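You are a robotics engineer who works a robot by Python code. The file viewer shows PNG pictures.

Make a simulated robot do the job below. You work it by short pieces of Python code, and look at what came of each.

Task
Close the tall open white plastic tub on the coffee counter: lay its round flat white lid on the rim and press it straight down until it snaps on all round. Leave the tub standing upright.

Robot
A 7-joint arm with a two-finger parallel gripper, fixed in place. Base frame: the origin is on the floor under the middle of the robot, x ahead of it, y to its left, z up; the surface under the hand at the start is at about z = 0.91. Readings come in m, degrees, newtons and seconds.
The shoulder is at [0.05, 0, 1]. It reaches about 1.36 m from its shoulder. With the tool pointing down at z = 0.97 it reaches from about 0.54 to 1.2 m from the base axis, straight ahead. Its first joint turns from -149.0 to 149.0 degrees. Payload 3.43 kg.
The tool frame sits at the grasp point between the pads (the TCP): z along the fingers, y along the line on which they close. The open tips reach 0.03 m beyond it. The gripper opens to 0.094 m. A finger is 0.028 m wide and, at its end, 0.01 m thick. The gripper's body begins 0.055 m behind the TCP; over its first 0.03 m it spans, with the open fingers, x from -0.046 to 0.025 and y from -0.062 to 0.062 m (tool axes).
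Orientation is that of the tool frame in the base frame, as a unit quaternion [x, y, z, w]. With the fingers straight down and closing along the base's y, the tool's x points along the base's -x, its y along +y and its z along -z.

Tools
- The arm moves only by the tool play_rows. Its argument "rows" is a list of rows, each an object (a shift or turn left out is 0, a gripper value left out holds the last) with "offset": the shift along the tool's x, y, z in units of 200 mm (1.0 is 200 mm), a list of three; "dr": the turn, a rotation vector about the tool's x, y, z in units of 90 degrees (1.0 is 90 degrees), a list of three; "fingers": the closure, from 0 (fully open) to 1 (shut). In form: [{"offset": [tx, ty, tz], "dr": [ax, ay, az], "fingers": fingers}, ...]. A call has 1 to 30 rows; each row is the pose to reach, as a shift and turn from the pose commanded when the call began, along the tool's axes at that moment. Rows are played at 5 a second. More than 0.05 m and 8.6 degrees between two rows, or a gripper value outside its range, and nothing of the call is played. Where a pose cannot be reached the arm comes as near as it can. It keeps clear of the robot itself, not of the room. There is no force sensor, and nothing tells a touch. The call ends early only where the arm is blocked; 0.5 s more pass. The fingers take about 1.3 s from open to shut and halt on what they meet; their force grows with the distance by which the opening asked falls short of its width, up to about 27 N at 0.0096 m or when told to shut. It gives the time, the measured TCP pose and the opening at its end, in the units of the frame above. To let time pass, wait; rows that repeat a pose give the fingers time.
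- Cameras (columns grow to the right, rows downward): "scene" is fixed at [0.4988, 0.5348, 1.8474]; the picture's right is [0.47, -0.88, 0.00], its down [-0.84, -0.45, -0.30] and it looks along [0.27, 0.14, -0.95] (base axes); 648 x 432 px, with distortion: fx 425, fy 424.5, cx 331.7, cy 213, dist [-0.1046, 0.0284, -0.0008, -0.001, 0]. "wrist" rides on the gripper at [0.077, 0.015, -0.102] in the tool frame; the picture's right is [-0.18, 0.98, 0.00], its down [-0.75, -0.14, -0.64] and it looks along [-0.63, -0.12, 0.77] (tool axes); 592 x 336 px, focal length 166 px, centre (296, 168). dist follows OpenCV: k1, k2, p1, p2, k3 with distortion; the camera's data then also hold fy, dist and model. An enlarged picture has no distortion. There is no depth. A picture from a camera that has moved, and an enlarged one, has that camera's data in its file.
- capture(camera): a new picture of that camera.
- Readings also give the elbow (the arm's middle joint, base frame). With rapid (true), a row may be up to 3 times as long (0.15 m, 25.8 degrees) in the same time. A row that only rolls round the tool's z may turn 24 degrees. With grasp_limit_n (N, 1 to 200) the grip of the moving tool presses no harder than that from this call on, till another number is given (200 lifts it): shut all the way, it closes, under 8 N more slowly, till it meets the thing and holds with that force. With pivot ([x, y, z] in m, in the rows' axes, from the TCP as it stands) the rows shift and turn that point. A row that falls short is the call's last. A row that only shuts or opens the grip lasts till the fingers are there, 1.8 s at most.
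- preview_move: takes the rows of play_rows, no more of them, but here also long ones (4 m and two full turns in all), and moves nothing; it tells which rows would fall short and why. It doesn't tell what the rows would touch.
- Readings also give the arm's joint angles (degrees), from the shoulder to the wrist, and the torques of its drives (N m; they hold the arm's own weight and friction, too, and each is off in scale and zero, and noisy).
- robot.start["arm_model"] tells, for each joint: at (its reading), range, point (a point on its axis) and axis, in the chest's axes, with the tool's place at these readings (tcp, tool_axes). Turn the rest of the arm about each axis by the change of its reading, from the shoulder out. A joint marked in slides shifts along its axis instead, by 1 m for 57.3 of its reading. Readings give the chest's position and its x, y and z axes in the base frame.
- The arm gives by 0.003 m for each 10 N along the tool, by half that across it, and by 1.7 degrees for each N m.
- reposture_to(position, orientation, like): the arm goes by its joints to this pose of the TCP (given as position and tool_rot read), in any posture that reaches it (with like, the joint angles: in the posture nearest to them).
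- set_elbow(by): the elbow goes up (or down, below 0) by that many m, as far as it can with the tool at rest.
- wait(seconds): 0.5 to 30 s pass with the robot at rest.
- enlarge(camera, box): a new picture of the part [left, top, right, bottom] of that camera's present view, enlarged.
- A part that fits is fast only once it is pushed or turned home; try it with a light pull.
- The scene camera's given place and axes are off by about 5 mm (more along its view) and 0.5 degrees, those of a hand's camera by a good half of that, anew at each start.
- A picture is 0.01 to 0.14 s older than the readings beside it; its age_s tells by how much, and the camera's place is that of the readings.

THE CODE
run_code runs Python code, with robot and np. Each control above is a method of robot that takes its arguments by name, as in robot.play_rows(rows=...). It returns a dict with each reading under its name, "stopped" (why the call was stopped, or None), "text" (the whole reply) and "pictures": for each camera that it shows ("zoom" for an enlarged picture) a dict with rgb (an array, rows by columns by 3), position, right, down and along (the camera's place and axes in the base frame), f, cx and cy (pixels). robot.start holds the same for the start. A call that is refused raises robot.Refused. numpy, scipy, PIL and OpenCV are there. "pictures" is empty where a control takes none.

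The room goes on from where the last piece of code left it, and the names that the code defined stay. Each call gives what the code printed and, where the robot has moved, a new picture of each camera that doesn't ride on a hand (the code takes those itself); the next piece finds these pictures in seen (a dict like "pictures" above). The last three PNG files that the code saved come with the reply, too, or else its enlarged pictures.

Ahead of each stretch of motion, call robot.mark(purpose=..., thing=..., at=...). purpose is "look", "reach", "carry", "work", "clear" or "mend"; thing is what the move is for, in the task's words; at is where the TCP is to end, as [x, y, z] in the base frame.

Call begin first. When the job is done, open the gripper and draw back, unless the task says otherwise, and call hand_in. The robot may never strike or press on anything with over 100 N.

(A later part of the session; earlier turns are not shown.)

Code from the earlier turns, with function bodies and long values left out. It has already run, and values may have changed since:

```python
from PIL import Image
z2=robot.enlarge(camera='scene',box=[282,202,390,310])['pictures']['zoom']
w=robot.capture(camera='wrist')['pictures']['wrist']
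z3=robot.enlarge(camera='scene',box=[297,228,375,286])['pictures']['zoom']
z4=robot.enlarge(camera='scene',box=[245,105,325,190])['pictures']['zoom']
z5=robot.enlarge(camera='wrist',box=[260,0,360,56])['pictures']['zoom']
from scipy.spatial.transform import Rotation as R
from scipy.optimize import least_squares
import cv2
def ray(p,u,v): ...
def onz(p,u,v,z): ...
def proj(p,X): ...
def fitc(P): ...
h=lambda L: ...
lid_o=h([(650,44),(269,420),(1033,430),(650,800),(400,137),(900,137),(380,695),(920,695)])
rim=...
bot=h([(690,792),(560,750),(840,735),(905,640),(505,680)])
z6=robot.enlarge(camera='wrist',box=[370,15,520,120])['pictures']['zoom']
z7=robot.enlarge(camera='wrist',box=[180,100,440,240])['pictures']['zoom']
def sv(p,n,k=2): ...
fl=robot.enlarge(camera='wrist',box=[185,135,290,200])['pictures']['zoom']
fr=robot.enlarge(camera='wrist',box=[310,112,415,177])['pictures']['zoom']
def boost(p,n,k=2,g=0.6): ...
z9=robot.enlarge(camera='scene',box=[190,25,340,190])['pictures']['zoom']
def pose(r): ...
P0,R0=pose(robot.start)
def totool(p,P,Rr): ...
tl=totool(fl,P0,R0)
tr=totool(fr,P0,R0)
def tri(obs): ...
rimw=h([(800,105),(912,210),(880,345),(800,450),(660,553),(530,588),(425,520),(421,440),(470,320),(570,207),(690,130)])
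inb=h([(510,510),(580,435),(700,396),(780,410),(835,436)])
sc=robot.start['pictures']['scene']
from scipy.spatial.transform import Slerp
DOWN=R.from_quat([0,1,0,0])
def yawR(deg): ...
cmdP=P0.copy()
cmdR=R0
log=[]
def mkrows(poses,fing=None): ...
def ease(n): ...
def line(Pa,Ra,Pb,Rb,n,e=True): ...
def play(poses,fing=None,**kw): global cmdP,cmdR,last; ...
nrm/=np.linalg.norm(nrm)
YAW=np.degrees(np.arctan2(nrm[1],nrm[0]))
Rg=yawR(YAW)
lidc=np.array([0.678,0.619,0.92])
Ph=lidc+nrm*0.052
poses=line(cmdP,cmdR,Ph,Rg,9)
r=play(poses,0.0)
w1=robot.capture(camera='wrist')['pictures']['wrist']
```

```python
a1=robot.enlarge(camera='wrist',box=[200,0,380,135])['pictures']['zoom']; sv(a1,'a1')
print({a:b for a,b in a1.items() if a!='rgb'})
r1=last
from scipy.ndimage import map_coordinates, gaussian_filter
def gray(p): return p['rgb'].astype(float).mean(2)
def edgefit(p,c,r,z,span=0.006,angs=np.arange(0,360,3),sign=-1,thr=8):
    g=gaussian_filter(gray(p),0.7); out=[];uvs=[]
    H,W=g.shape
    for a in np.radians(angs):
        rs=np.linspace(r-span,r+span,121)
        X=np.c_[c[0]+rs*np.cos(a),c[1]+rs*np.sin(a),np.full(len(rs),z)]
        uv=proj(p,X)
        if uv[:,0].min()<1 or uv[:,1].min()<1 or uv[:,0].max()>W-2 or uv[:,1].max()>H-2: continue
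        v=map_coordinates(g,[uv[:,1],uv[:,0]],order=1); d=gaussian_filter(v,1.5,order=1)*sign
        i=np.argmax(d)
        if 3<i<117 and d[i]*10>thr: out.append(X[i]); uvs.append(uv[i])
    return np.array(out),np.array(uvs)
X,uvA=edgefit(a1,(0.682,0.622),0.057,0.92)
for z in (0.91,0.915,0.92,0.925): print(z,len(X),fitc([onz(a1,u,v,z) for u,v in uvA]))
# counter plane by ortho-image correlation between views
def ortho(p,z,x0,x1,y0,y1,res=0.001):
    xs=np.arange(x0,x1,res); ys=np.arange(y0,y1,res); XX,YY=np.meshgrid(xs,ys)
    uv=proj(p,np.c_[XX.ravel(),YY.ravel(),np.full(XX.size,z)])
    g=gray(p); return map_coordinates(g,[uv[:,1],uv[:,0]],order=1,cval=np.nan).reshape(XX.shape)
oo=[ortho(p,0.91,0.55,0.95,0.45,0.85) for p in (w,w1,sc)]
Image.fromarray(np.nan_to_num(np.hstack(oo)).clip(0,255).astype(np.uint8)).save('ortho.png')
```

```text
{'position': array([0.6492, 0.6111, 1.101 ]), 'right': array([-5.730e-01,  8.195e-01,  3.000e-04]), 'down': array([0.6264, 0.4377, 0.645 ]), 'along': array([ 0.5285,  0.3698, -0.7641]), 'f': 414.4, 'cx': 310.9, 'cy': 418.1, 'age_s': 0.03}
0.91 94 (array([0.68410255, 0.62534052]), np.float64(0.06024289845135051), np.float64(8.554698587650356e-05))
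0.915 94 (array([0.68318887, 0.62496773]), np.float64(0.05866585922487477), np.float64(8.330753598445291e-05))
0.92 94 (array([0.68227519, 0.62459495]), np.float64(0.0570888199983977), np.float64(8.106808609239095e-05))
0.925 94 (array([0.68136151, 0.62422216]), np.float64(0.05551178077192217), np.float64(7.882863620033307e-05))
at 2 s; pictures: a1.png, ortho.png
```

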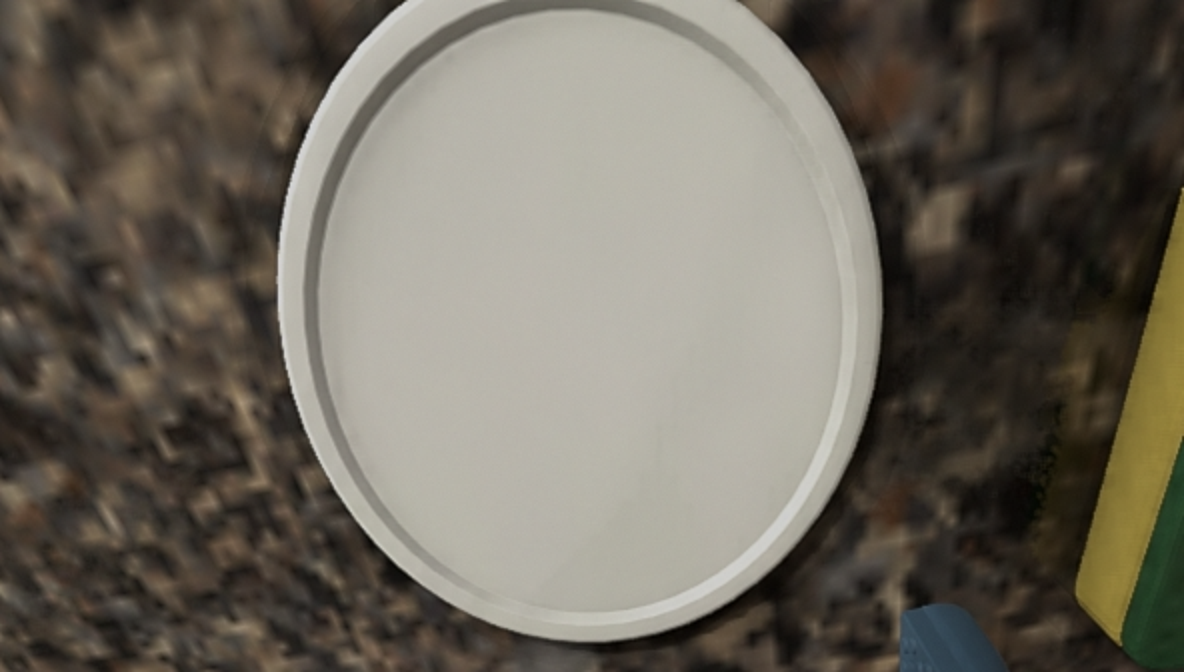

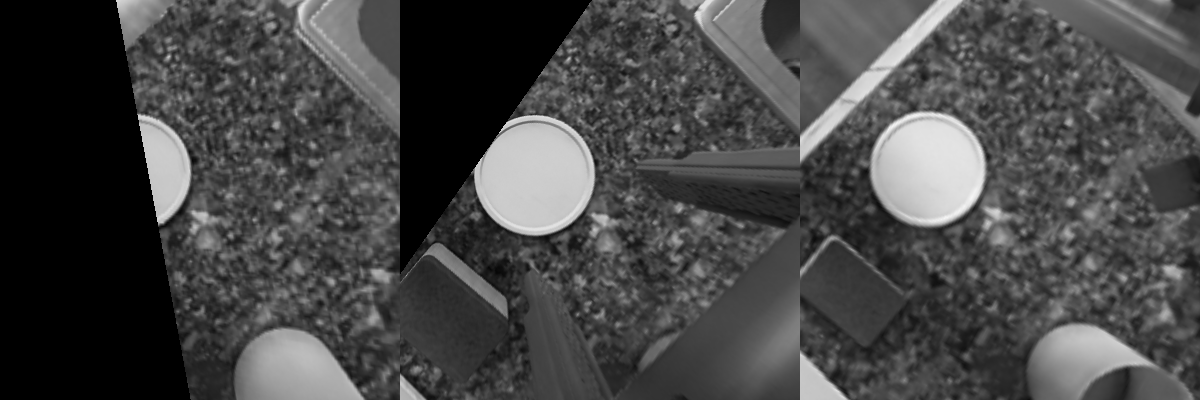

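```python
def matches(pa,pb,pts,z=0.91,half=0.016,srch=0.014,res=0.001,mn=0.7):
    out=[]
    for x,y in pts:
        A=ortho(pa,z,x-half,x+half+res/2,y-half,y+half+res/2,res); B=ortho(pb,z,x-half-srch,x+half+srch+res/2,y-half-srch,y+half+srch+res/2,res)
        if np.isnan(A).any() or np.isnan(B).any(): continue
        A=gaussian_filter(A,1.0); B=gaussian_filter(B,1.0)
        if A.max()>175 and (A>165).mean()>0.06: continue
        m=cv2.matchTemplate(B.astype(np.float32),A.astype(np.float32),cv2.TM_CCOEFF_NORMED)
        j,i=np.unravel_index(m.argmax(),m.shape)
        if m[j,i]<mn or min(i,j)==0 or i==m.shape[1]-1 or j==m.shape[0]-1: continue
        di=0.5*(m[j,i-1]-m[j,i+1])/(m[j,i-1]-2*m[j,i]+m[j,i+1]); dj=0.5*(m[j-1,i]-m[j+1,i])/(m[j-1,i]-2*m[j,i]+m[j+1,i])
        d=np.array([i+di,j+dj])*res-srch
        out.append((proj(pa,[x,y,z])[0],proj(pb,[x+d[0],y+d[1],z])[0],(x,y),d,m[j,i]))
    return out
pts=[(x,y) for x in np.arange(0.56,1.0,0.02) for y in np.arange(0.44,0.95,0.02)]
def okpt(x,y):
    if np.hypot(x-0.68,y-0.622)<0.082: return False
    if (np.array([x,y])-[0.622,0.542])@nrm[:2]<0.02: return False
    if np.hypot(x-0.62,y-0.76)<0.09 or np.hypot(x-0.84,y-0.84)<0.1: return False
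    if x-y>0.33: return False
    return True
pts=[p for p in pts if okpt(*p)]
M01=matches(w,w1,pts); M0s=matches(w,sc,pts); M1s=matches(w1,sc,pts)
print(len(M01),len(M0s),len(M1s))
# nominal wrist cam in tool frame
CT=np.array([0.077,0.015,-0.102])
views={'w0':(w,P0,R0),'w1':(w1,)+pose(r1)}
def adj(p,dp,rv):
    q=dict(p); Rr=R.from_rotvec(rv); q['position']=p['position']+dp
    for k in ('right','down','along'): q[k]=Rr.apply(p[k])
    return q
def wadj(p,Rt,x,n=None):
    q=adj(p,Rt.apply(x[:3]),Rt.apply(x[3:6]))
    return q if n is None else adj(q,n[:3],n[3:6])
fc=[((646,69),(487,113),0.014),((757,308),(477,402),-0.014)]
def resid(x):
    cw=x[:6]; cs=x[6:12]; zc=x[12]; n0=x[13:19]; n1=x[19:25]; gap=x[25]; zt=x[26]
    A=wadj(w,R0,cw,n0); B=wadj(w1,views['w1'][2],cw,n1); S=adj(sc,cs[:3],cs[3:])
    r=[]
    for M,pa,pb in ((M01,A,B),(M0s,A,S),(M1s,B,S)):
        for m in M: r+=list((onz(pa,*m[0],zc)-onz(pb,*m[1],zc))[:2]/0.0007)
    for a,b,xx in fc:
        for p,uv,sg in ((tl,a,-1),(tr,b,1)):
            q=dict(p); q['position']=CT; q=adj(q,cw[:3],cw[3:])
            r+=list((proj(q,[xx,sg*gap/2,zt])[0]-h([uv])[0])/2.0)
    r+=list(cw[:3]/0.003)+list(cw[3:]/0.005)+list(cs[:3]/0.006)+list(cs[3:]/0.009)+[(zc-0.91)/0.004]
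    for n in (n0,n1): r+=list(n[:3]/0.0007)+list(n[3:]/0.003)
    r+=[(gap-0.0945)/0.001,(zt-0.03)/0.0007]
    return np.array(r)
x0=np.zeros(27); x0[12]=0.91; x0[25]=0.0945; x0[26]=0.03
sol=least_squares(resid,x0,loss='soft_l1',x_scale=0.001); xs=sol.x
cov=np.linalg.inv(sol.jac.T@sol.jac); sd=np.sqrt(np.diag(cov))
np.set_printoptions(suppress=True,precision=4,linewidth=150)
print('wrist',xs[:6],sd[:6]); print('scene',xs[6:12],sd[6:12]); print('zc',xs[12],sd[12]); print(xs[13:19],xs[19:25],xs[25:]); print(np.median(abs(sol.fun)))
A1=wadj(a1,views['w1'][2],xs[:6],xs[19:25]); Z3=adj(z3,xs[6:9],xs[9:12]); Z5=wadj(z5,R0,xs[:6],xs[13:19])
for z in (0.912,0.916,0.92,0.924):
    print(z,fitc([onz(A1,u,v,z) for u,v in uvA]),fitc([onz(Z3,u,v,z) for u,v in lid_o])[:2])
Z6=wadj(z6,R0,xs[:6],xs[13:19]); Z4=adj(z4,xs[6:9],xs[9:12])
for z in (1.045,1.05,1.055,1.06):
    print(z,fitc([onz(Z6,u,v,z) for u,v in rimw])[:2],fitc([onz(Z4,u,v,z) for u,v in rim])[:2])
print('bot',fitc([onz(Z4,u,v,xs[12]) for u,v in bot]))
```

```text
76 145 104
wrist [ 0.0044 -0.0013  0.0026  0.003  -0.0017  0.0012] [0.0009 0.0005 0.0015 0.0023 0.0026 0.0032]
scene [ 0.0057  0.0019  0.002  -0.0006  0.0023 -0.0025] [0.0029 0.003  0.003  0.003  0.0032 0.0037]
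zc 0.9095232960670153 0.002011786154557303
[ 0.0003  0.0004 -0.0003 -0.0001 -0.0016  0.0002] [-0.0004 -0.0004  0.0003 -0.0002  0.0014 -0.0009] [0.0957 0.0299]
0.12030477836552247
0.912 (array([0.6812, 0.6203]), np.float64(0.058897506571334766), np.float64(8.755689302810776e-05)) (array([0.6804, 0.6184]), np.float64(0.05759329522032608))
0.916 (array([0.6805, 0.62  ]), np.float64(0.05763537433975523), np.float64(8.568061025789872e-05)) (array([0.6796, 0.618 ]), np.float64(0.057347541390437115))
0.92 (array([0.6797, 0.6197]), np.float64(0.056373242108158576), np.float64(8.380432748767406e-05)) (array([0.6789, 0.6177]), np.float64(0.057101787560539914))
0.924 (array([0.679 , 0.6194]), np.float64(0.05511110987657687), np.float64(8.192804471745732e-05)) (array([0.6781, 0.6173]), np.float64(0.05685603373064412))
1.045 (array([0.8351, 0.8326]), np.float64(0.054794389000356686)) (array([0.8351, 0.8272]), np.float64(0.053794473547615185))
1.05 (array([0.8333, 0.8286]), np.float64(0.053914276860363715)) (array([0.833 , 0.8254]), np.float64(0.05346010314700963))
1.055 (array([0.8315, 0.8246]), np.float64(0.05303416472037385)) (array([0.8309, 0.8236]), np.float64(0.05312573274642172))
1.06 (array([0.8298, 0.8206]), np.float64(0.05215405258037447)) (array([0.8289, 0.8218]), np.float64(0.052791362345816044))
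bot (array([0.8314, 0.824 ]), np.float64(0.050506435798843285), np.float64(0.0003319623553278446))
at 2 s; pictures: none, as the robot has not moved
```

```python
CW=xs[:6].copy(); CS=xs[6:12].copy(); ZC=xs[12]
lidc=np.array([0.680,0.6195,0.0])
zg=0.942
def at(d,z): 
    P=lidc+nrm*d; P[2]=z; return P
robot.mark(purpose='reach',thing='lid',at=at(0.046,zg).tolist())
poses=[(at(0.052,0.985),Rg),(at(0.053,0.965),Rg),(at(0.053,0.950),Rg),(at(0.052,0.943),Rg),(at(0.049,zg),Rg),(at(0.046,zg),Rg)]
r=play(poses,0.0)
def wcap(box=None):
    rr=robot.capture(camera='wrist') if box is None else robot.enlarge(camera='wrist',box=box)
    p=rr['pictures']['wrist' if box is None else 'zoom']
    return wadj(p,pose(last)[1],CW)
def scap(box):
    return adj(robot.enlarge(camera='scene',box=box)['pictures']['zoom'],CS[:3],CS[3:])
a2=wcap([180,0,420,190]); sv(a2,'a2')
X,uv=edgefit(a2,(0.68,0.6195),0.0573,0.917,span=0.004)
for z in (0.915,0.917,0.919): print(z,len(X),fitc([onz(a2,u,v,z) for u,v in uv]))
```

```text
t 3.9 stopped None pos [0.7118 0.653  0.9415] err mm [-0.3  0.6 -0.5] rot err [ 0.19 -0.17 -0.34] grip 0.0938
  q [-44.6, 98.7, 11.8, 13.5, 0.0, -98.5, -0.9] tau [0.92, 32.03, 6.4, 3.42, 0.07, -0.42, -0.32]
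0.915 94 (array([0.6799, 0.6196]), np.float64(0.05856586089603802), np.float64(0.00013208603538710867))
0.917 94 (array([0.6793, 0.6193]), np.float64(0.057639523061180385), np.float64(0.00012999682692739384))
0.919 94 (array([0.6788, 0.6191]), np.float64(0.056713185226334624), np.float64(0.00012790761846765789))
at 4 s; pictures: scene, a2.png
```

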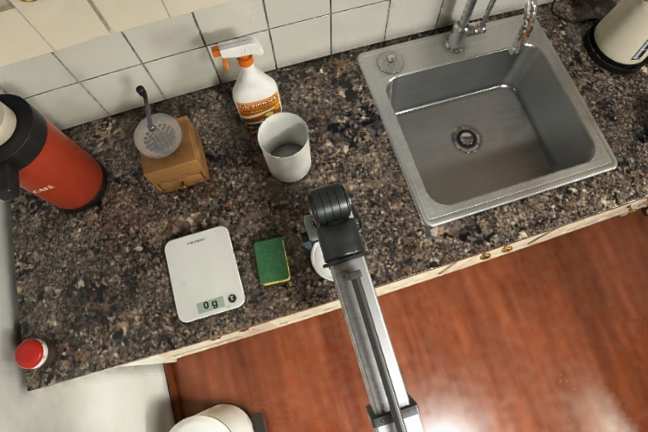

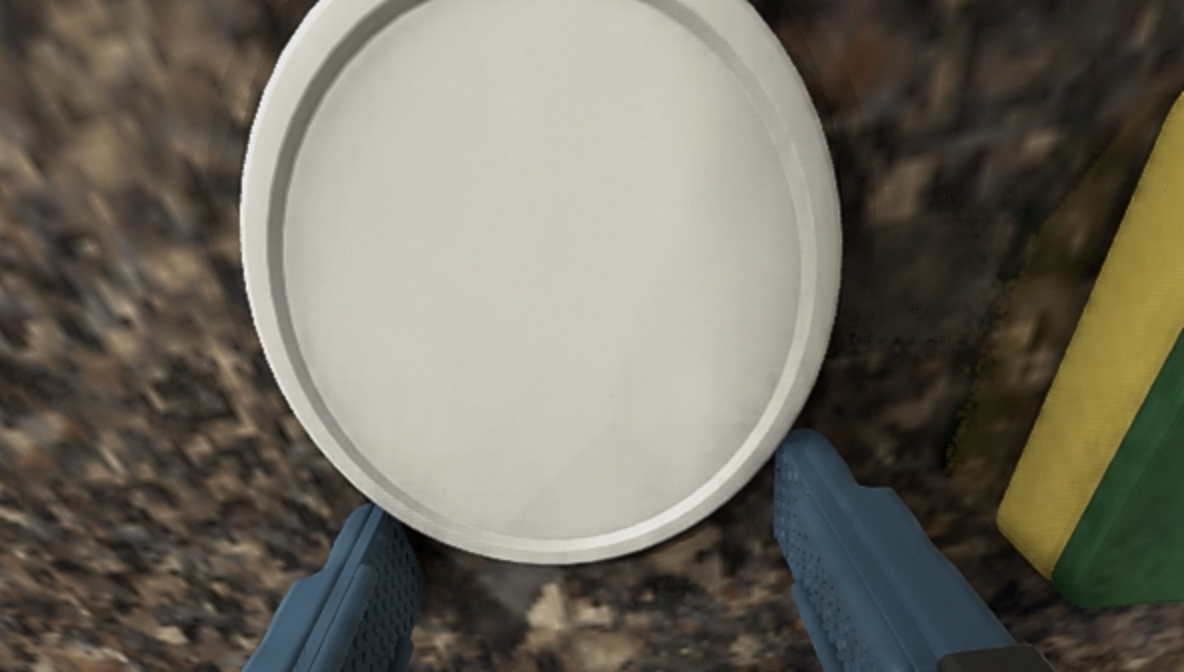

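```python
robot.mark(purpose='reach',thing='lid',at=cmdP.tolist())
r=play([(cmdP,cmdR)],1.0,grasp_limit_n=10)
a3=wcap([180,0,420,190]); sv(a3,'a3')
X,uv=edgefit(a3,(0.679,0.619),0.0573,0.9177,span=0.006)
print(len(X),fitc(X))
```

```text
t 5.0 stopped None pos [0.7118 0.653  0.9416] err mm [-0.3  0.6 -0.4] rot err [ 0.09 -0.21  0.17] grip 0.092
  q [-44.6, 98.7, 11.8, 13.5, 0.0, -98.5, -1.3] tau [1.84, 31.94, 5.38, 4.5, -0.13, -0.26, -0.25]
92 (array([0.6791, 0.6184]), np.float64(0.05732076568464603), np.float64(0.00012710628097466377))
at 5 s; pictures: scene, a3.png
```

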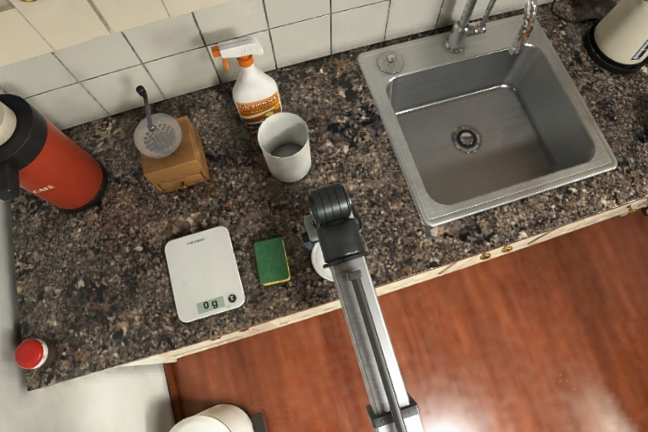

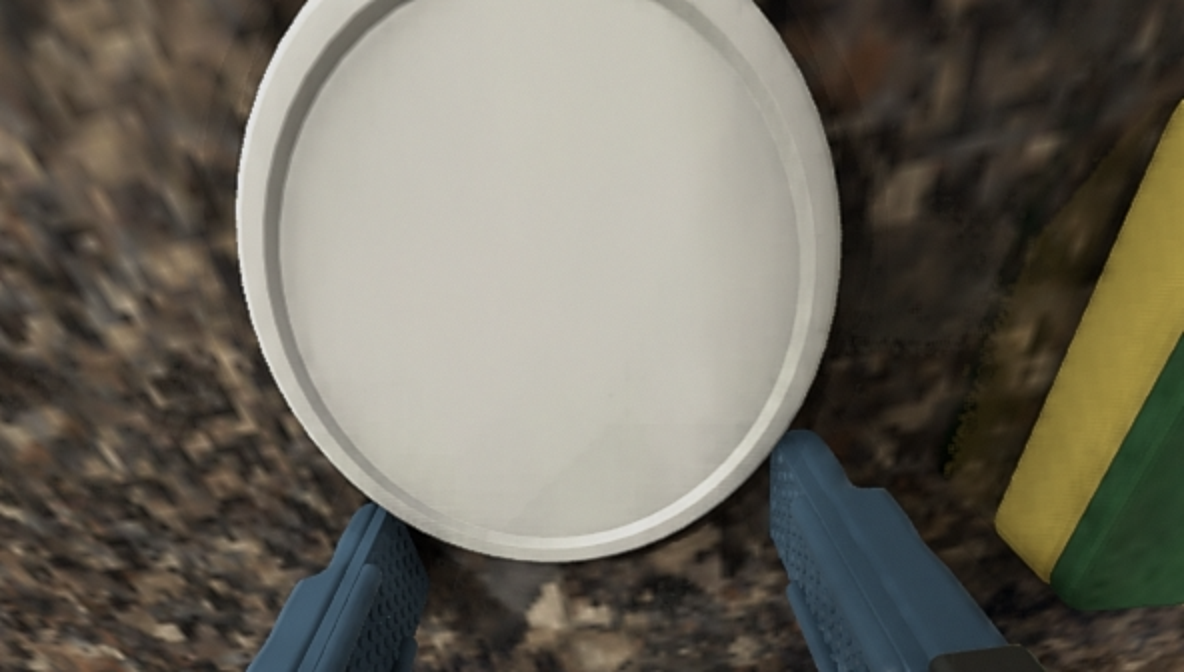

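```python
tubc=np.array([0.8312,0.8238,1.0545])
def fit3d(p,uv,r,X0):
    # circle of known radius: centre and tilt, from image points
    D=np.array([ray(p,u,v) for u,v in uv])
    def f(x):
        n=np.array([x[3],x[4],1.0]); n/=np.linalg.norm(n)
        t=((x[:3]-p['position'])@n)/(D@n); X=p['position']+t[:,None]*D
        return (np.linalg.norm(X-x[:3],axis=1)-r)*1e3
    s=least_squares(f,np.r_[X0,0,0],loss='soft_l1',f_scale=0.2,x_scale=[.001,.001,.001,.01,.01])
    return s.x[:3],np.degrees(s.x[3:]),np.std(s.fun)
print('before',fit3d(a3,uv,0.0573,[0.679,0.618,0.9177]))
Pg,Rgm=pose(last); uv_g=uv.copy()
robot.mark(purpose='carry',thing='lid',at=[0.864,0.791,1.078])
r=play(line(cmdP,cmdR,cmdP+[0.003,0.003,0.035],cmdR,3))
a4=wcap([180,0,420,190]); sv(a4,'a4')
dP=pose(last)[0]-Pg
X,uv=edgefit(a4,np.array([0.679,0.6184])+dP[:2],0.0573,0.9177+dP[2],span=0.008)
c,t,e=fit3d(a4,uv,0.0573,np.array([0.679,0.618,0.9177])+dP); print(len(X),c-dP,t,e)
```

```text
before (array([0.6791, 0.6187, 0.9177]), array([-0.1099,  0.7339]), np.float64(0.10395399772401347))
t 6.1 stopped None pos [0.7153 0.6542 0.977 ] err mm [ 0.2 -1.2  0. ] rot err [ 0.09 -0.21  0.17] grip 0.08
  q [-44.5, 100.8, 12.0, 13.7, 0.0, -100.6, -1.4] tau [1.12, 31.92, 7.33, 5.35, -0.04, -0.19, -0.11]
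76 [0.6665 0.6128 0.916 ] [-58.0647 -37.2223] 3.6073988352573645
at 6 s; pictures: scene, a4.png
```

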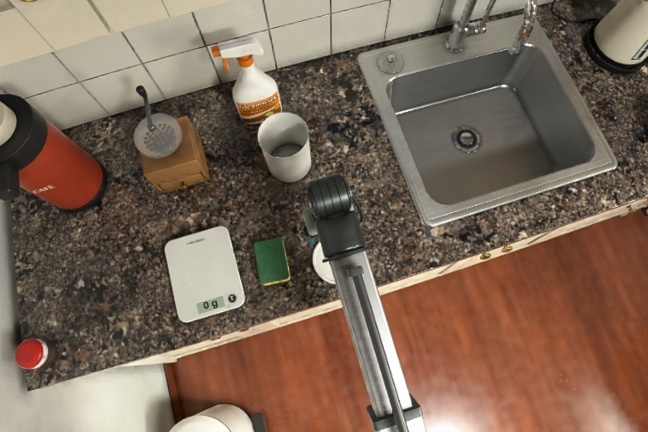

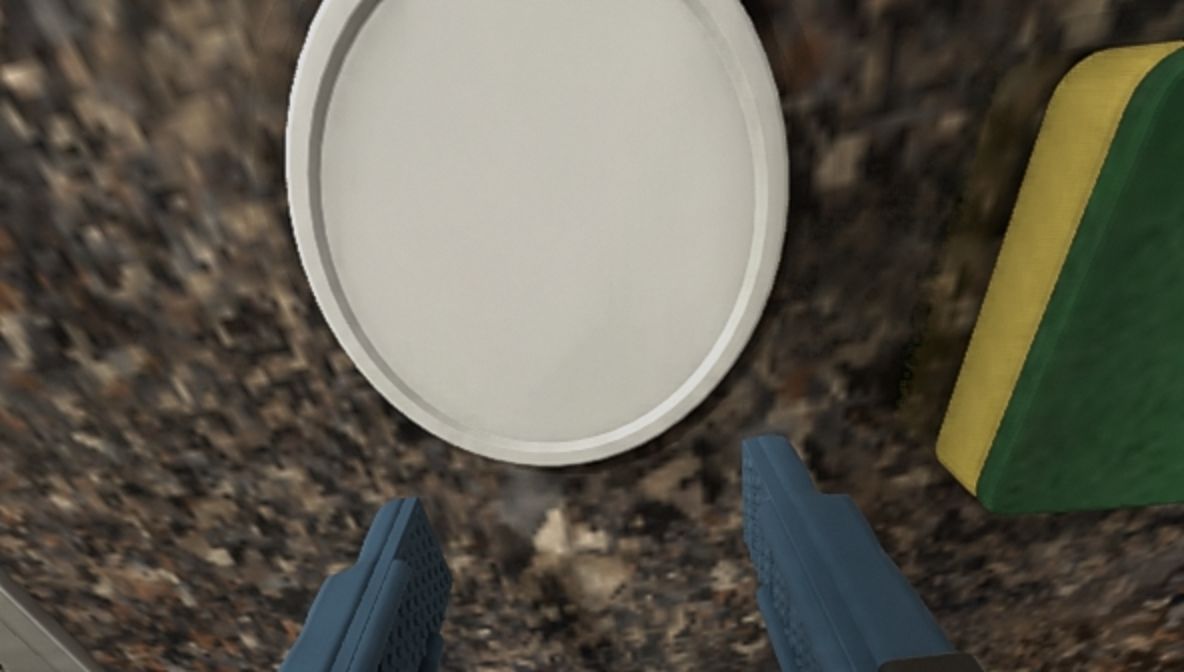

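```python
rr=robot.capture(camera='wrist'); print(rr['text'])
a5=wcap([180,0,420,190]); sv(a5,'a5')
X,uv=edgefit(a5,(0.674,0.614),0.0573,0.9177,span=0.012)
print(len(X),fitc(X),fit3d(a5,uv,0.0573,[0.675,0.615,0.9177]))
X,uv=edgefit(a4,(0.674,0.614),0.0573,0.9177,span=0.012)
print(len(X),fitc(X),fit3d(a4,uv,0.0573,[0.675,0.615,0.9177]))
s5=scap([270,190,400,320]); sv(s5,'s5')
```

```text
taken
82 (array([0.6773, 0.6133]), np.float64(0.0570997790446582), np.float64(0.0001160658986874761)) (array([0.6777, 0.614 , 0.9171]), array([0.3538, 1.6096]), np.float64(0.08908804939525444))
82 (array([0.6774, 0.6133]), np.float64(0.057084654910173505), np.float64(0.00010790885652251747)) (array([0.6775, 0.6139, 0.917 ]), array([-0.2529,  1.2459]), np.float64(0.08418642433221424))
at 9 s; pictures: a5.png, s5.png
```

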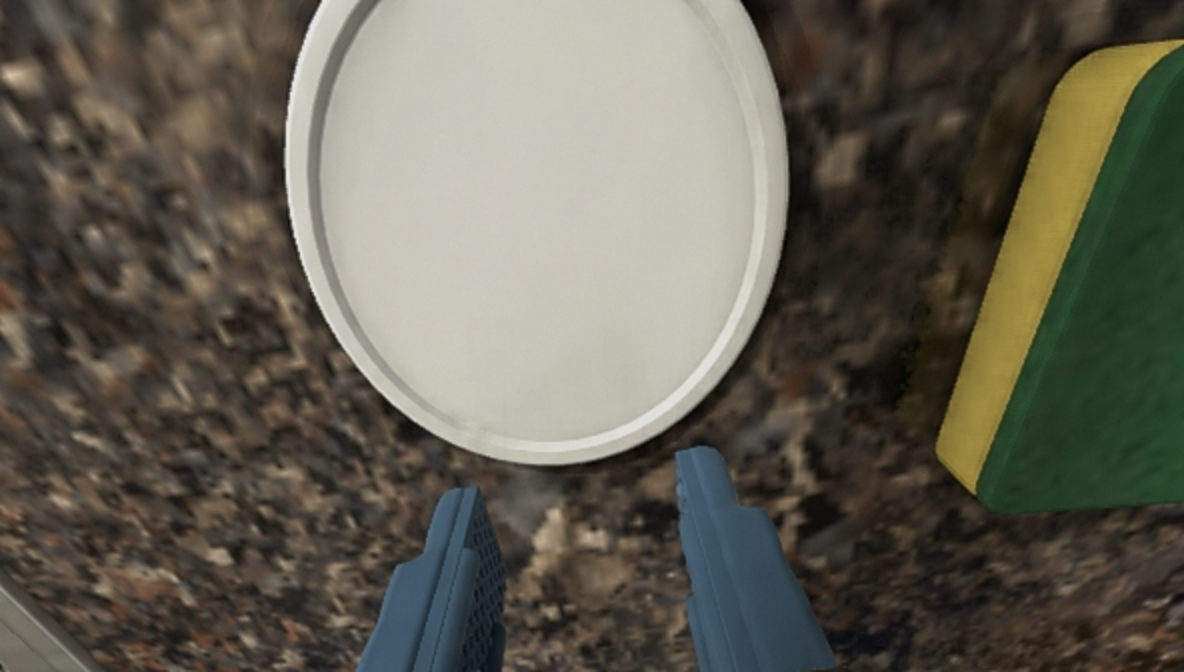

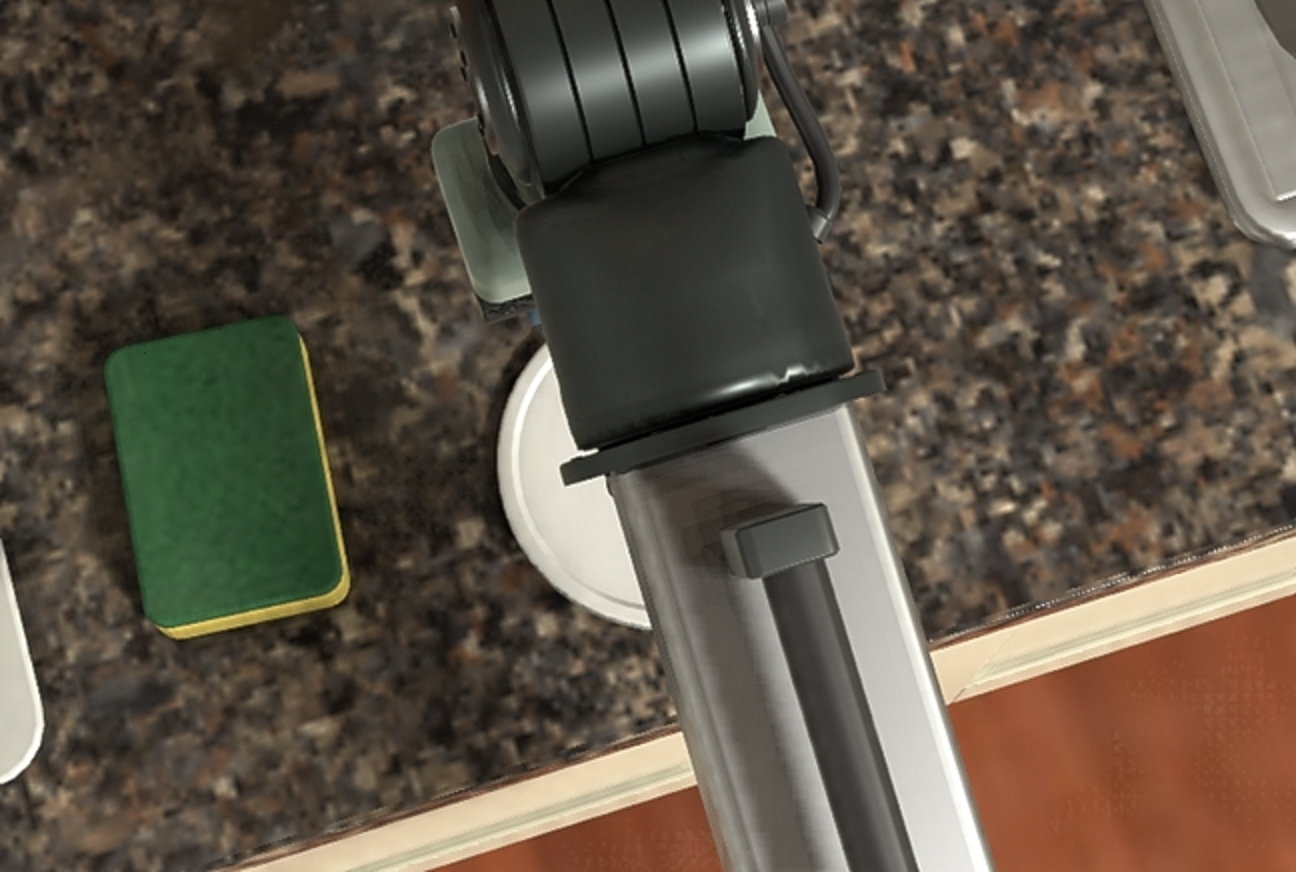

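```python
W0=wadj(w,R0,CW,xs[13:19]); Z7=wadj(z7,R0,CW,xs[13:19]); FL=wadj(fl,R0,CW,xs[13:19])
E=np.array([onz(FL,*uv,ZC) for uv in h([(203,0),(100,305),(5,575)])]+[onz(Z7,*uv,ZC) for uv in h([(148,0),(10,415)])]+[onz(W0,245,0,ZC),onz(W0,228,50,ZC)])
print(E, E@nrm)
Z2=adj(z2,CS[:3],CS[3:])
E2=np.array([onz(Z2,u,v,ZC) for u,v in ((205,428),(400,364),(640,287))]); print(E2,E2@nrm)
E3=np.array([onz(s5,*uv,ZC) for uv in h([(270,850),(680,727),(930,641),(1290,520)])]); print(E3,E3@nrm)
SC=adj(sc,CS[:3],CS[3:])
E4=np.array([onz(SC,u,v,ZC) for u,v in ((30,390),(200,343),(420,273),(640,199))]); print(E4,E4@nrm)
lidc=np.array([0.6774,0.6133,0]); print(lidc@nrm)
def horiz(az,tilt=0):
    a=np.radians(az); t=np.radians(tilt)
    z=np.array([np.cos(a)*np.cos(t),np.sin(a)*np.cos(t),-np.sin(t)]); x=np.array([np.sin(a),-np.cos(a),0]); y=np.cross(z,x)
    return R.from_matrix(np.c_[x,y,z])
Rh=horiz(44.3); print(Rh.as_matrix())
Pq=lidc-nrm*(0.055+0.0573+0.045); Pq[2]=0.9135
print(Pq,robot.preview_move(rows=mkrows([(Pq+[0,0,0.1],Slerp([0,1],R.concatenate([cmdR,Rh]))(0.5)),(Pq,Rh),(Pq+nrm*0.03,Rh),(Pq+nrm*0.1+[0,0,0.15],Rh),(np.array([0.78,0.77,1.07]),horiz(46.5,6))]))['text'])
s6=scap([330,255,400,310]); sv(s6,'s6')
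```

```text
[[0.9188 0.2553 0.9095]
 [1.017  0.1581 0.9095]
 [1.1316 0.043  0.9095]
 [0.8223 0.3491 0.9095]
 [1.1154 0.0604 0.9095]
 [0.6725 0.498  0.9095]
 [0.739  0.4318 0.9095]] [0.8241 0.8231 0.8207 0.824  0.8219 0.826  0.825 ]
[[0.5475 0.6218 0.9095]
 [0.6272 0.5439 0.9095]
 [0.7268 0.4452 0.9095]] [0.8274 0.8272 0.8261]
[[0.5028 0.6666 0.9095]
 [0.5995 0.5671 0.9095]
 [0.6629 0.5067 0.9095]
 [0.7554 0.4175 0.9095]] [0.8283 0.8245 0.8256 0.8263]
[[0.1038 1.0657 0.9095]
 [0.3737 0.7886 0.9095]
 [0.7329 0.4343 0.9095]
 [1.1526 0.0155 0.9095]] [0.8356 0.8255 0.8226 0.8156]
0.9120118430635998
[[ 0.6984  0.      0.7157]
 [-0.7157  0.      0.6984]
 [ 0.     -1.      0.    ]]
[0.5676 0.5007 0.9135] would fall short: row 2, 3, 5 (row 2: joint 3 at its end (1 is at the shoulder); short by 0.011 m and 7.0 degrees; another posture of the arm reaches the last pose)
at 11 s; pictures: scene, s6.png
```

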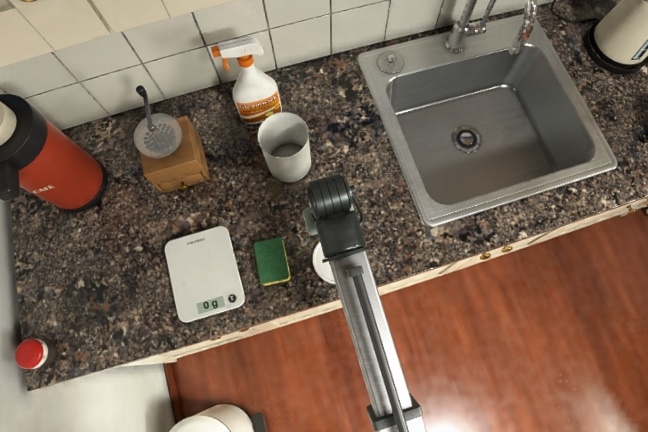

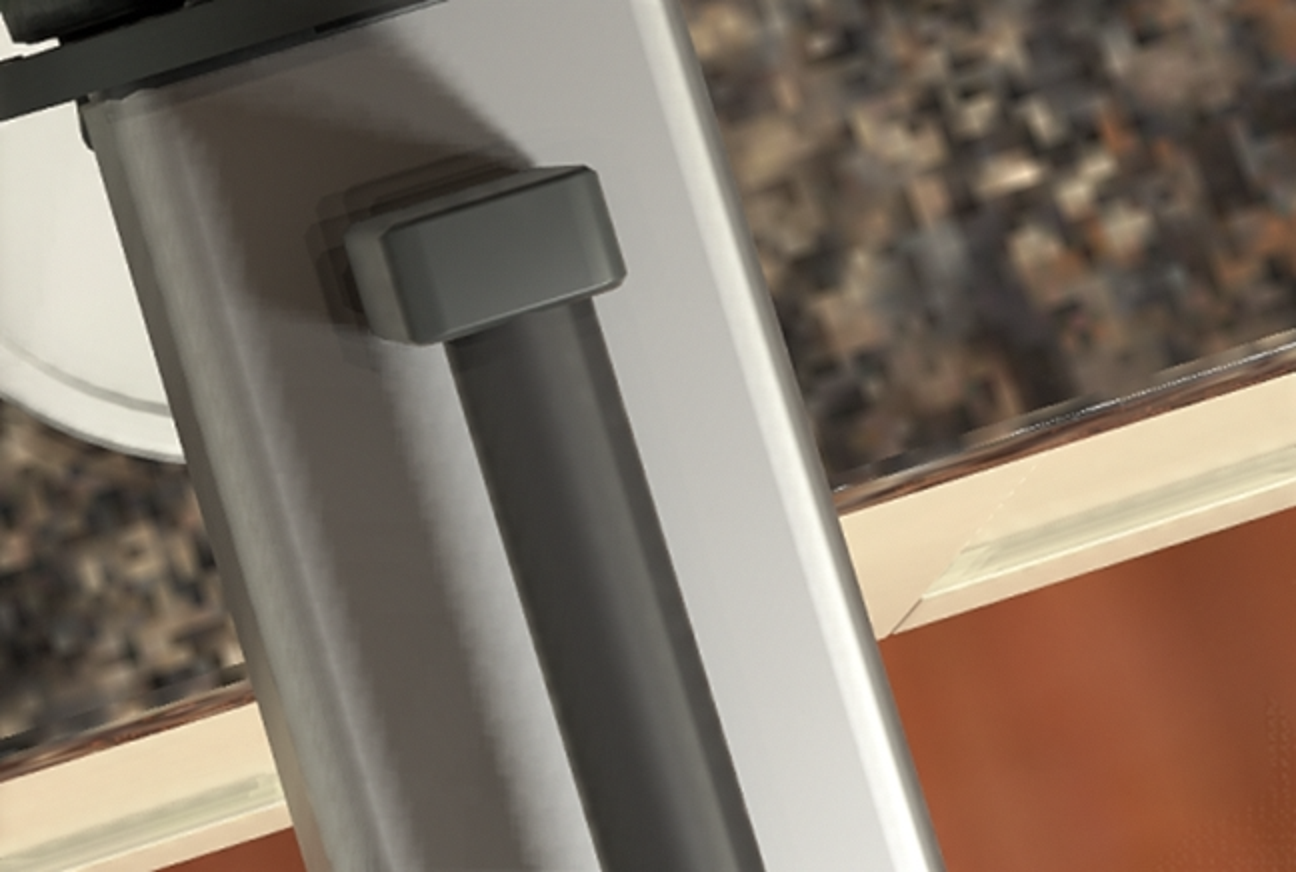

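```python
am=robot.start['arm_model']
def fk(q):
    T=np.eye(4); T[:3,:3]=np.array(am['tool_axes']).T; T[:3,3]=am['tcp']
    for i in range(6,-1,-1):
        d=q[i]-am['at'][i]; ax=np.array(am['axis'][i]); ax=ax/np.linalg.norm(ax); pt=np.array(am['point'][i]); M=np.eye(4)
        if am['slides'][i]: M[:3,3]=ax*d/57.3
        else:
            Rm=R.from_rotvec(ax*np.radians(d)).as_matrix(); M[:3,:3]=Rm; M[:3,3]=pt-Rm@pt
        T=M@T
    return T[:3,3]+[0,0,1.0],R.from_matrix(T[:3,:3])
def ik(P,Rr,q0):
    def f(q):
        p,r=fk(q); return np.r_[(p-P)*1e3,(r*Rr.inv()).as_rotvec()*300,(q-q0)*1e-3,(q[3]-1.14*q[2])*0.1]
    return least_squares(f,q0).x
q=np.array(last['joint angles']); print(fk(q)[0],last['position'])
def wrist(P,Rr): return P-Rr.apply([0,0,0.2])
lid2=lidc-nrm*(lidc@nrm-0.857); print(lid2)
def gpose(az,stand):
    Rr=horiz(az); P=lid2-Rr.apply([0,0,1])*(0.0573+0.03+stand); P[2]=0.9135; return P,Rr
for az in (24,34,44.3,55,65):
    Ps,Rs=gpose(az,0.010); Pg_,_=gpose(az,-0.012)
    path=line(cmdP,cmdR,Ps+[0,0,0.05],Rs,24,False)+[(Ps,Rs),(Pg_,Rs)]
    qq=q.copy()
    for P,Rr in path[:-1]: qq=ik(P,Rr,qq)
    print(az,np.linalg.norm(wrist(Ps,Rs)-[0.05,0,1]),np.round(qq,1),robot.preview_move(rows=mkrows(path))['text'])
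```

```text
[0.7149 0.6536 0.9777] [0.7153, 0.6542, 0.977]
[0.639  0.5739 0.    ]
24 0.5598415368552689 [ -55.    81.1    1.6    1.8 -104.4  -32.1   16.9] every row is in reach
34 0.5394383071911696 [ -50.    80.8    1.1    1.2 -119.3  -18.4   30.6] every row is in reach
44.3 0.5321466738499349 [ -44.2   80.6    0.9    1.  -180.5   -9.4   90.5] would fall short: row 24, 25, 26 (row 24: joint 3 at its end (1 is at the shoulder); short by 0.007 m and 4.0 degrees; another posture of the arm reaches the last pose)
55 0.5401397338075893 [ -38.3   80.8    1.1    1.2  118.   -19.  -209.4] would fall short: row 24, 25, 26 (row 24: joint 3, 7 at its end (1 is at the shoulder); short by 0.009 m and 6.0 degrees; another posture of the arm reaches the last pose)
65 0.5611397027387133 [ -33.3   81.1    1.6    1.9  104.   -32.8 -196.5] would fall short: row 24, 25, 26 (row 24: joint 7 at its end (1 is at the shoulder); short by 0.01 m and 7.0 degrees; another posture of the arm reaches the last pose)
at 11 s; pictures: scene
```

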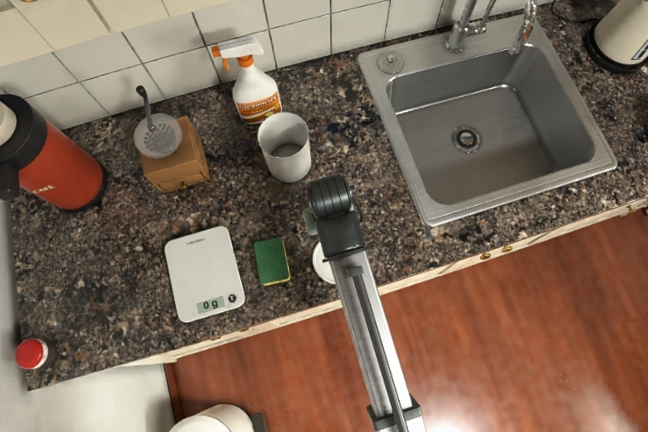

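```python
Pend=at(0.0663-0.055,zg)
robot.mark(purpose='mend',thing='lid',at=Pend.tolist())
poses=[(at(0.066,0.972),Rg),(at(0.075,0.960),Rg),(at(0.077,0.948),Rg),(at(0.074,zg),Rg)]+[(at(d,zg),Rg) for d in (0.066,0.055,0.043,0.031,0.021,0.014,0.0113)]
r=play(poses,0.5,grasp_limit_n=200)
a6=wcap([170,0,430,190]); sv(a6,'a6')
X,uv=edgefit(a6,lid2[:2],0.0573,0.9177,span=0.008)
print(len(X),fitc(X),np.r_[fitc(X)[0],0]@nrm)
```

```text
t 13.6 stopped None pos [0.6867 0.6216 0.9415] err mm [ 1.4  0.2 -0.5] rot err [ 0.09 -0.21  0.17] grip 0.0465
  q [-44.3, 99.1, 10.6, 12.3, 0.0, -98.9, -1.6] tau [1.32, 29.57, 6.39, 5.01, -0.07, -0.31, -0.23]
76 (array([0.6412, 0.5733]), np.float64(0.057191096746492844), np.float64(0.00011531431440766162)) 0.8581007715286815
at 14 s; pictures: scene, a6.png
```

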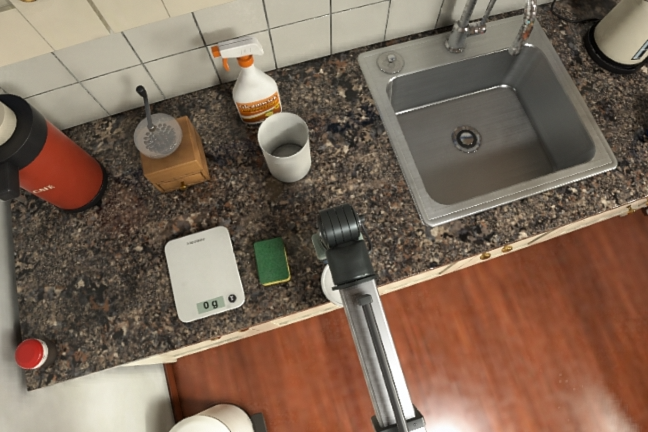

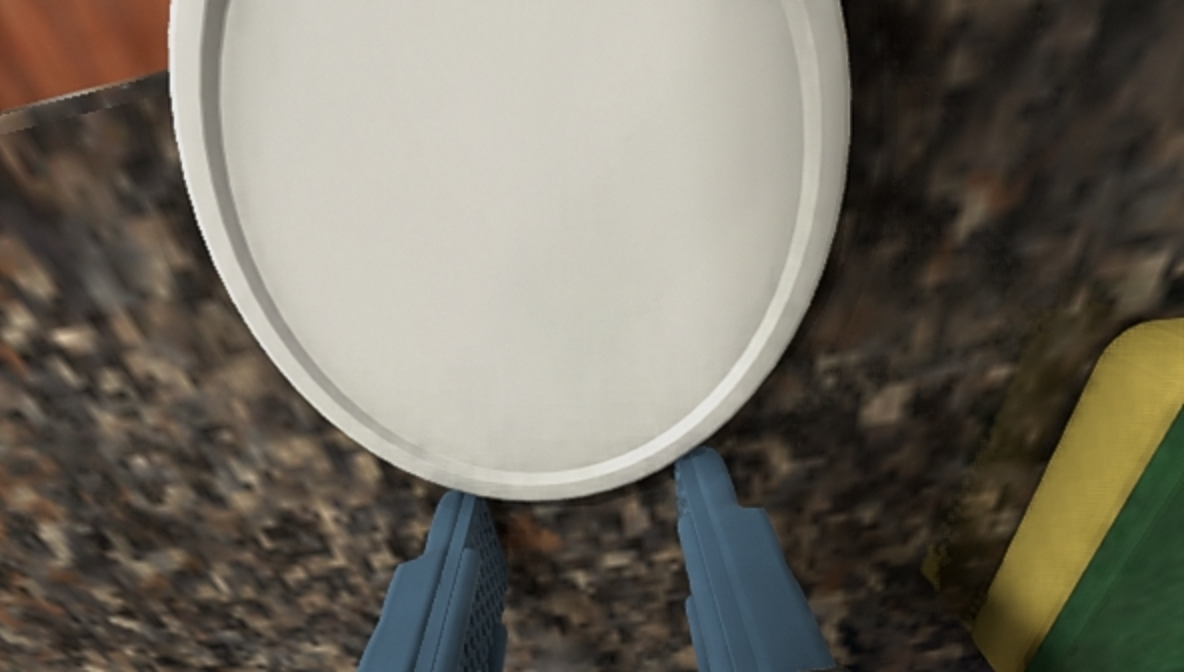

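```python
print([onz(a6,*uv,ZC)@nrm for uv in h([(2,112),(165,70),(2,135),(165,95)])])
lid2=np.array([0.6405,0.5735,0])
AZ=29
Ps,Rs=gpose(AZ,0.010); Ps[2]=0.914
def bodypts(op):
    pts=[]
    for x in (-0.014,0.014):
        for s_ in (-1,1):
            for y,z in ((op/2,0.03),(op/2+0.01,0.03),(op/2+0.02,0.0),(op/2+0.03,-0.055)): pts.append([x,s_*y,z])
    for x in (-0.05,0.03):
        for y in (-0.066,0.066):
            for z in (-0.055,-0.09,-0.13): pts.append([x,y,z])
    for d in np.vstack([np.eye(3),-np.eye(3)]):
        pts.append(np.array([0.085,0.015,-0.11])+0.025*d); pts.append(np.array([0,0,-0.2])+0.06*d)
    return np.array(pts)
def clear(P,Rr,op):
    X=P+Rr.apply(bodypts(op))
    dz=X[:,2]-ZC; dn=0.826-X@nrm
    dc=np.where((dz>0)&(dn>0),np.hypot(dz,dn),np.maximum(dz,dn))
    dr=np.linalg.norm(X[:,:2]-lid2[:2],axis=1)-0.0573; dv=np.maximum(X[:,2]-0.918,0.9095-X[:,2])
    dl=np.where((dr>0)&(dv>0),np.hypot(dr,dv),np.maximum(dr,dv))
    return dc.min(),dl.min()
def bez(ctrl,t):
    c=[np.array(p,float) for p in ctrl]
    while len(c)>1: c=[(1-t)*a+t*b for a,b in zip(c[:-1],c[1:])]
    return c[0]
dirh=Rs.apply([0,0,1])
N=20
ctrl=[cmdP,cmdP+nrm*0.012+[0,0,0.07],Ps+dirh*0.02+[0,0,0.09],Ps-dirh*0.012+[0,0,0.035],Ps]
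sl=Slerp([0,1],R.concatenate([cmdR,Rs]))
ts=ease(N); tr_=np.r_[0,ease(N-2),1]
path=[(bez(ctrl,t),sl(min(k,1))) for t,k in zip(ts,tr_)]
qq=np.array(last['joint angles']); prev=(cmdP,cmdR)
for P,Rr in path:
    qq=ik(P,Rr,qq); print(np.round(P,3),np.round(clear(P,Rr,0.047),3),np.round(qq,0),round(np.linalg.norm(P-prev[0]),3),round(np.degrees((Rr*prev[1].inv()).magnitude()),1)); prev=(P,Rr)
print(robot.preview_move(rows=mkrows(path))['text'])
```

```text
[np.float64(0.8267233649291422), np.float64(0.8270269093336104), np.float64(0.8294466046098363), np.float64(0.8298926237115514)]
[0.686 0.622 0.95 ] [0.01  0.002] [ -44.  100.   11.   12.    0. -100.   -1.] 0.008 0.0
[0.684 0.621 0.958] [0.017 0.009] [-45. 100.  11.  12.  -2. -98.  -3.] 0.009 3.6
[0.681 0.619 0.966] [0.023 0.014] [-46. 101.  10.  12.  -5. -96.  -5.] 0.009 4.5
[0.675 0.615 0.974] [0.028 0.02 ] [-47. 101.  10.  11.  -9. -94.  -7.] 0.011 5.3
[0.667 0.609 0.981] [0.032 0.024] [-47. 102.   9.  11. -13. -91. -10.] 0.012 6.0
[0.656 0.601 0.985] [0.034 0.026] [-49. 102.   9.  10. -17. -87. -12.] 0.014 6.5
[0.644 0.591 0.988] [0.035 0.027] [-50. 102.   8.   9. -21. -83. -14.] 0.016 7.0
[0.63  0.581 0.988] [0.034 0.025] [-51. 102.   7.   8. -25. -78. -16.] 0.017 7.3
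[0.616 0.571 0.987] [0.031 0.022] [-52. 101.   6.   7. -30. -73. -18.] 0.018 7.6
[0.602 0.56  0.983] [0.027 0.018] [-53. 100.   5.   6. -35. -67. -19.] 0.018 7.7
[0.589 0.551 0.977] [0.028 0.012] [-54.  98.   4.   5. -40. -61. -19.] 0.017 7.7
[0.578 0.543 0.97 ] [0.024 0.008] [-55.  97.   3.   4. -45. -55. -19.] 0.015 7.6
[0.569 0.537 0.962] [0.024 0.008] [-55.  94.   3.   3. -51. -48. -17.] 0.014 7.3
[0.562 0.532 0.954] [0.027 0.01 ] [-55.  92.   2.   2. -59. -42. -14.] 0.012 7.0
[0.558 0.528 0.945] [0.03  0.012] [-55.  89.   2.   2. -67. -37.  -9.] 0.01 6.5
[0.555 0.526 0.937] [0.031 0.014] [-54.  87.   1.   2. -77. -32.  -3.] 0.009 6.0
[0.554 0.526 0.93 ] [0.032 0.015] [-54.  85.   1.   2. -88. -29.   4.] 0.008 5.3
[0.554 0.525 0.923] [0.031 0.017] [-53.  83.   1.   1. -99. -26.  13.] 0.006 4.5
[0.554 0.526 0.918] [0.03  0.019] [ -52.   81.    1.    1. -109.  -25.   21.] 0.005 3.6
[0.555 0.526 0.914] [0.029 0.022] [ -52.   81.    1.    1. -110.  -25.   22.] 0.004 0.0
every row is in reach
at 14 s; pictures: scene
```

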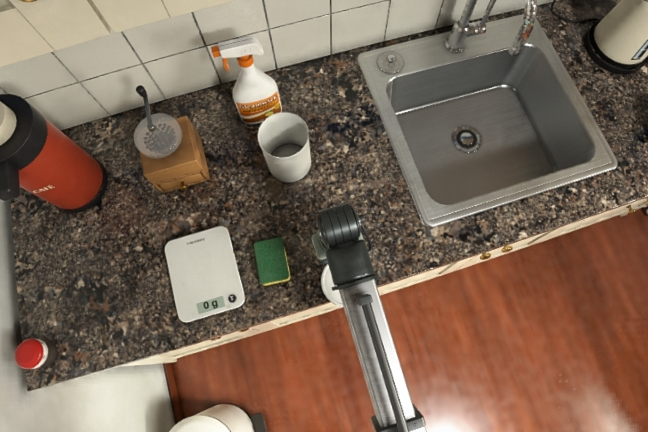

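```python
ctrl=[cmdP,cmdP+nrm*0.016+[0,0,0.075],Ps+dirh*0.02+[0,0,0.11],Ps-dirh*0.018+[0,0,0.06],Ps]
path=[(bez(ctrl,t),sl(min(k,1))) for t,k in zip(ts,tr_)]
cl=np.array([clear(P,Rr,0.047) for P,Rr in path]); print(np.round(cl[:,1],3),cl[:,0].min())
pv=robot.preview_move(rows=mkrows(path))['text']; print(pv)
assert 'every row' in pv
Pgr,_=gpose(AZ,-0.012)
robot.mark(purpose='reach',thing='lid',at=Pgr.tolist())
r=play(path,0.5)
def svr(p,n,k=2):
    im=Image.fromarray(p['rgb']); im=im.resize((im.width*k,im.height*k),Image.BICUBIC).rotate(-90,expand=True); im.save(n+'.png')
b0=wcap(); svr(b0,'b0')
b1=wcap([220,40,400,200]); svr(b1,'b1')
s7=scap([290,235,400,345]); sv(s7,'s7')
```

```text
[0.002 0.01  0.017 0.024 0.03  0.034 0.036 0.037 0.036 0.033 0.028 0.023 0.021 0.019 0.017 0.017 0.016 0.016 0.018 0.022] 0.010730948750912628
every row is in reach
t 18.0 stopped None pos [0.5559 0.5269 0.9124] err mm [ 0.5  0.6 -1.6] rot err [ 0.04  0.07 -0.11] grip 0.0465
  q [-52.4, 80.9, 0.7, 2.2, -110.0, -25.1, 22.0] tau [1.25, 19.66, -5.73, -3.04, -0.31, -0.76, -0.16]
at 18 s; pictures: scene, b0.png, b1.png, s7.png
```

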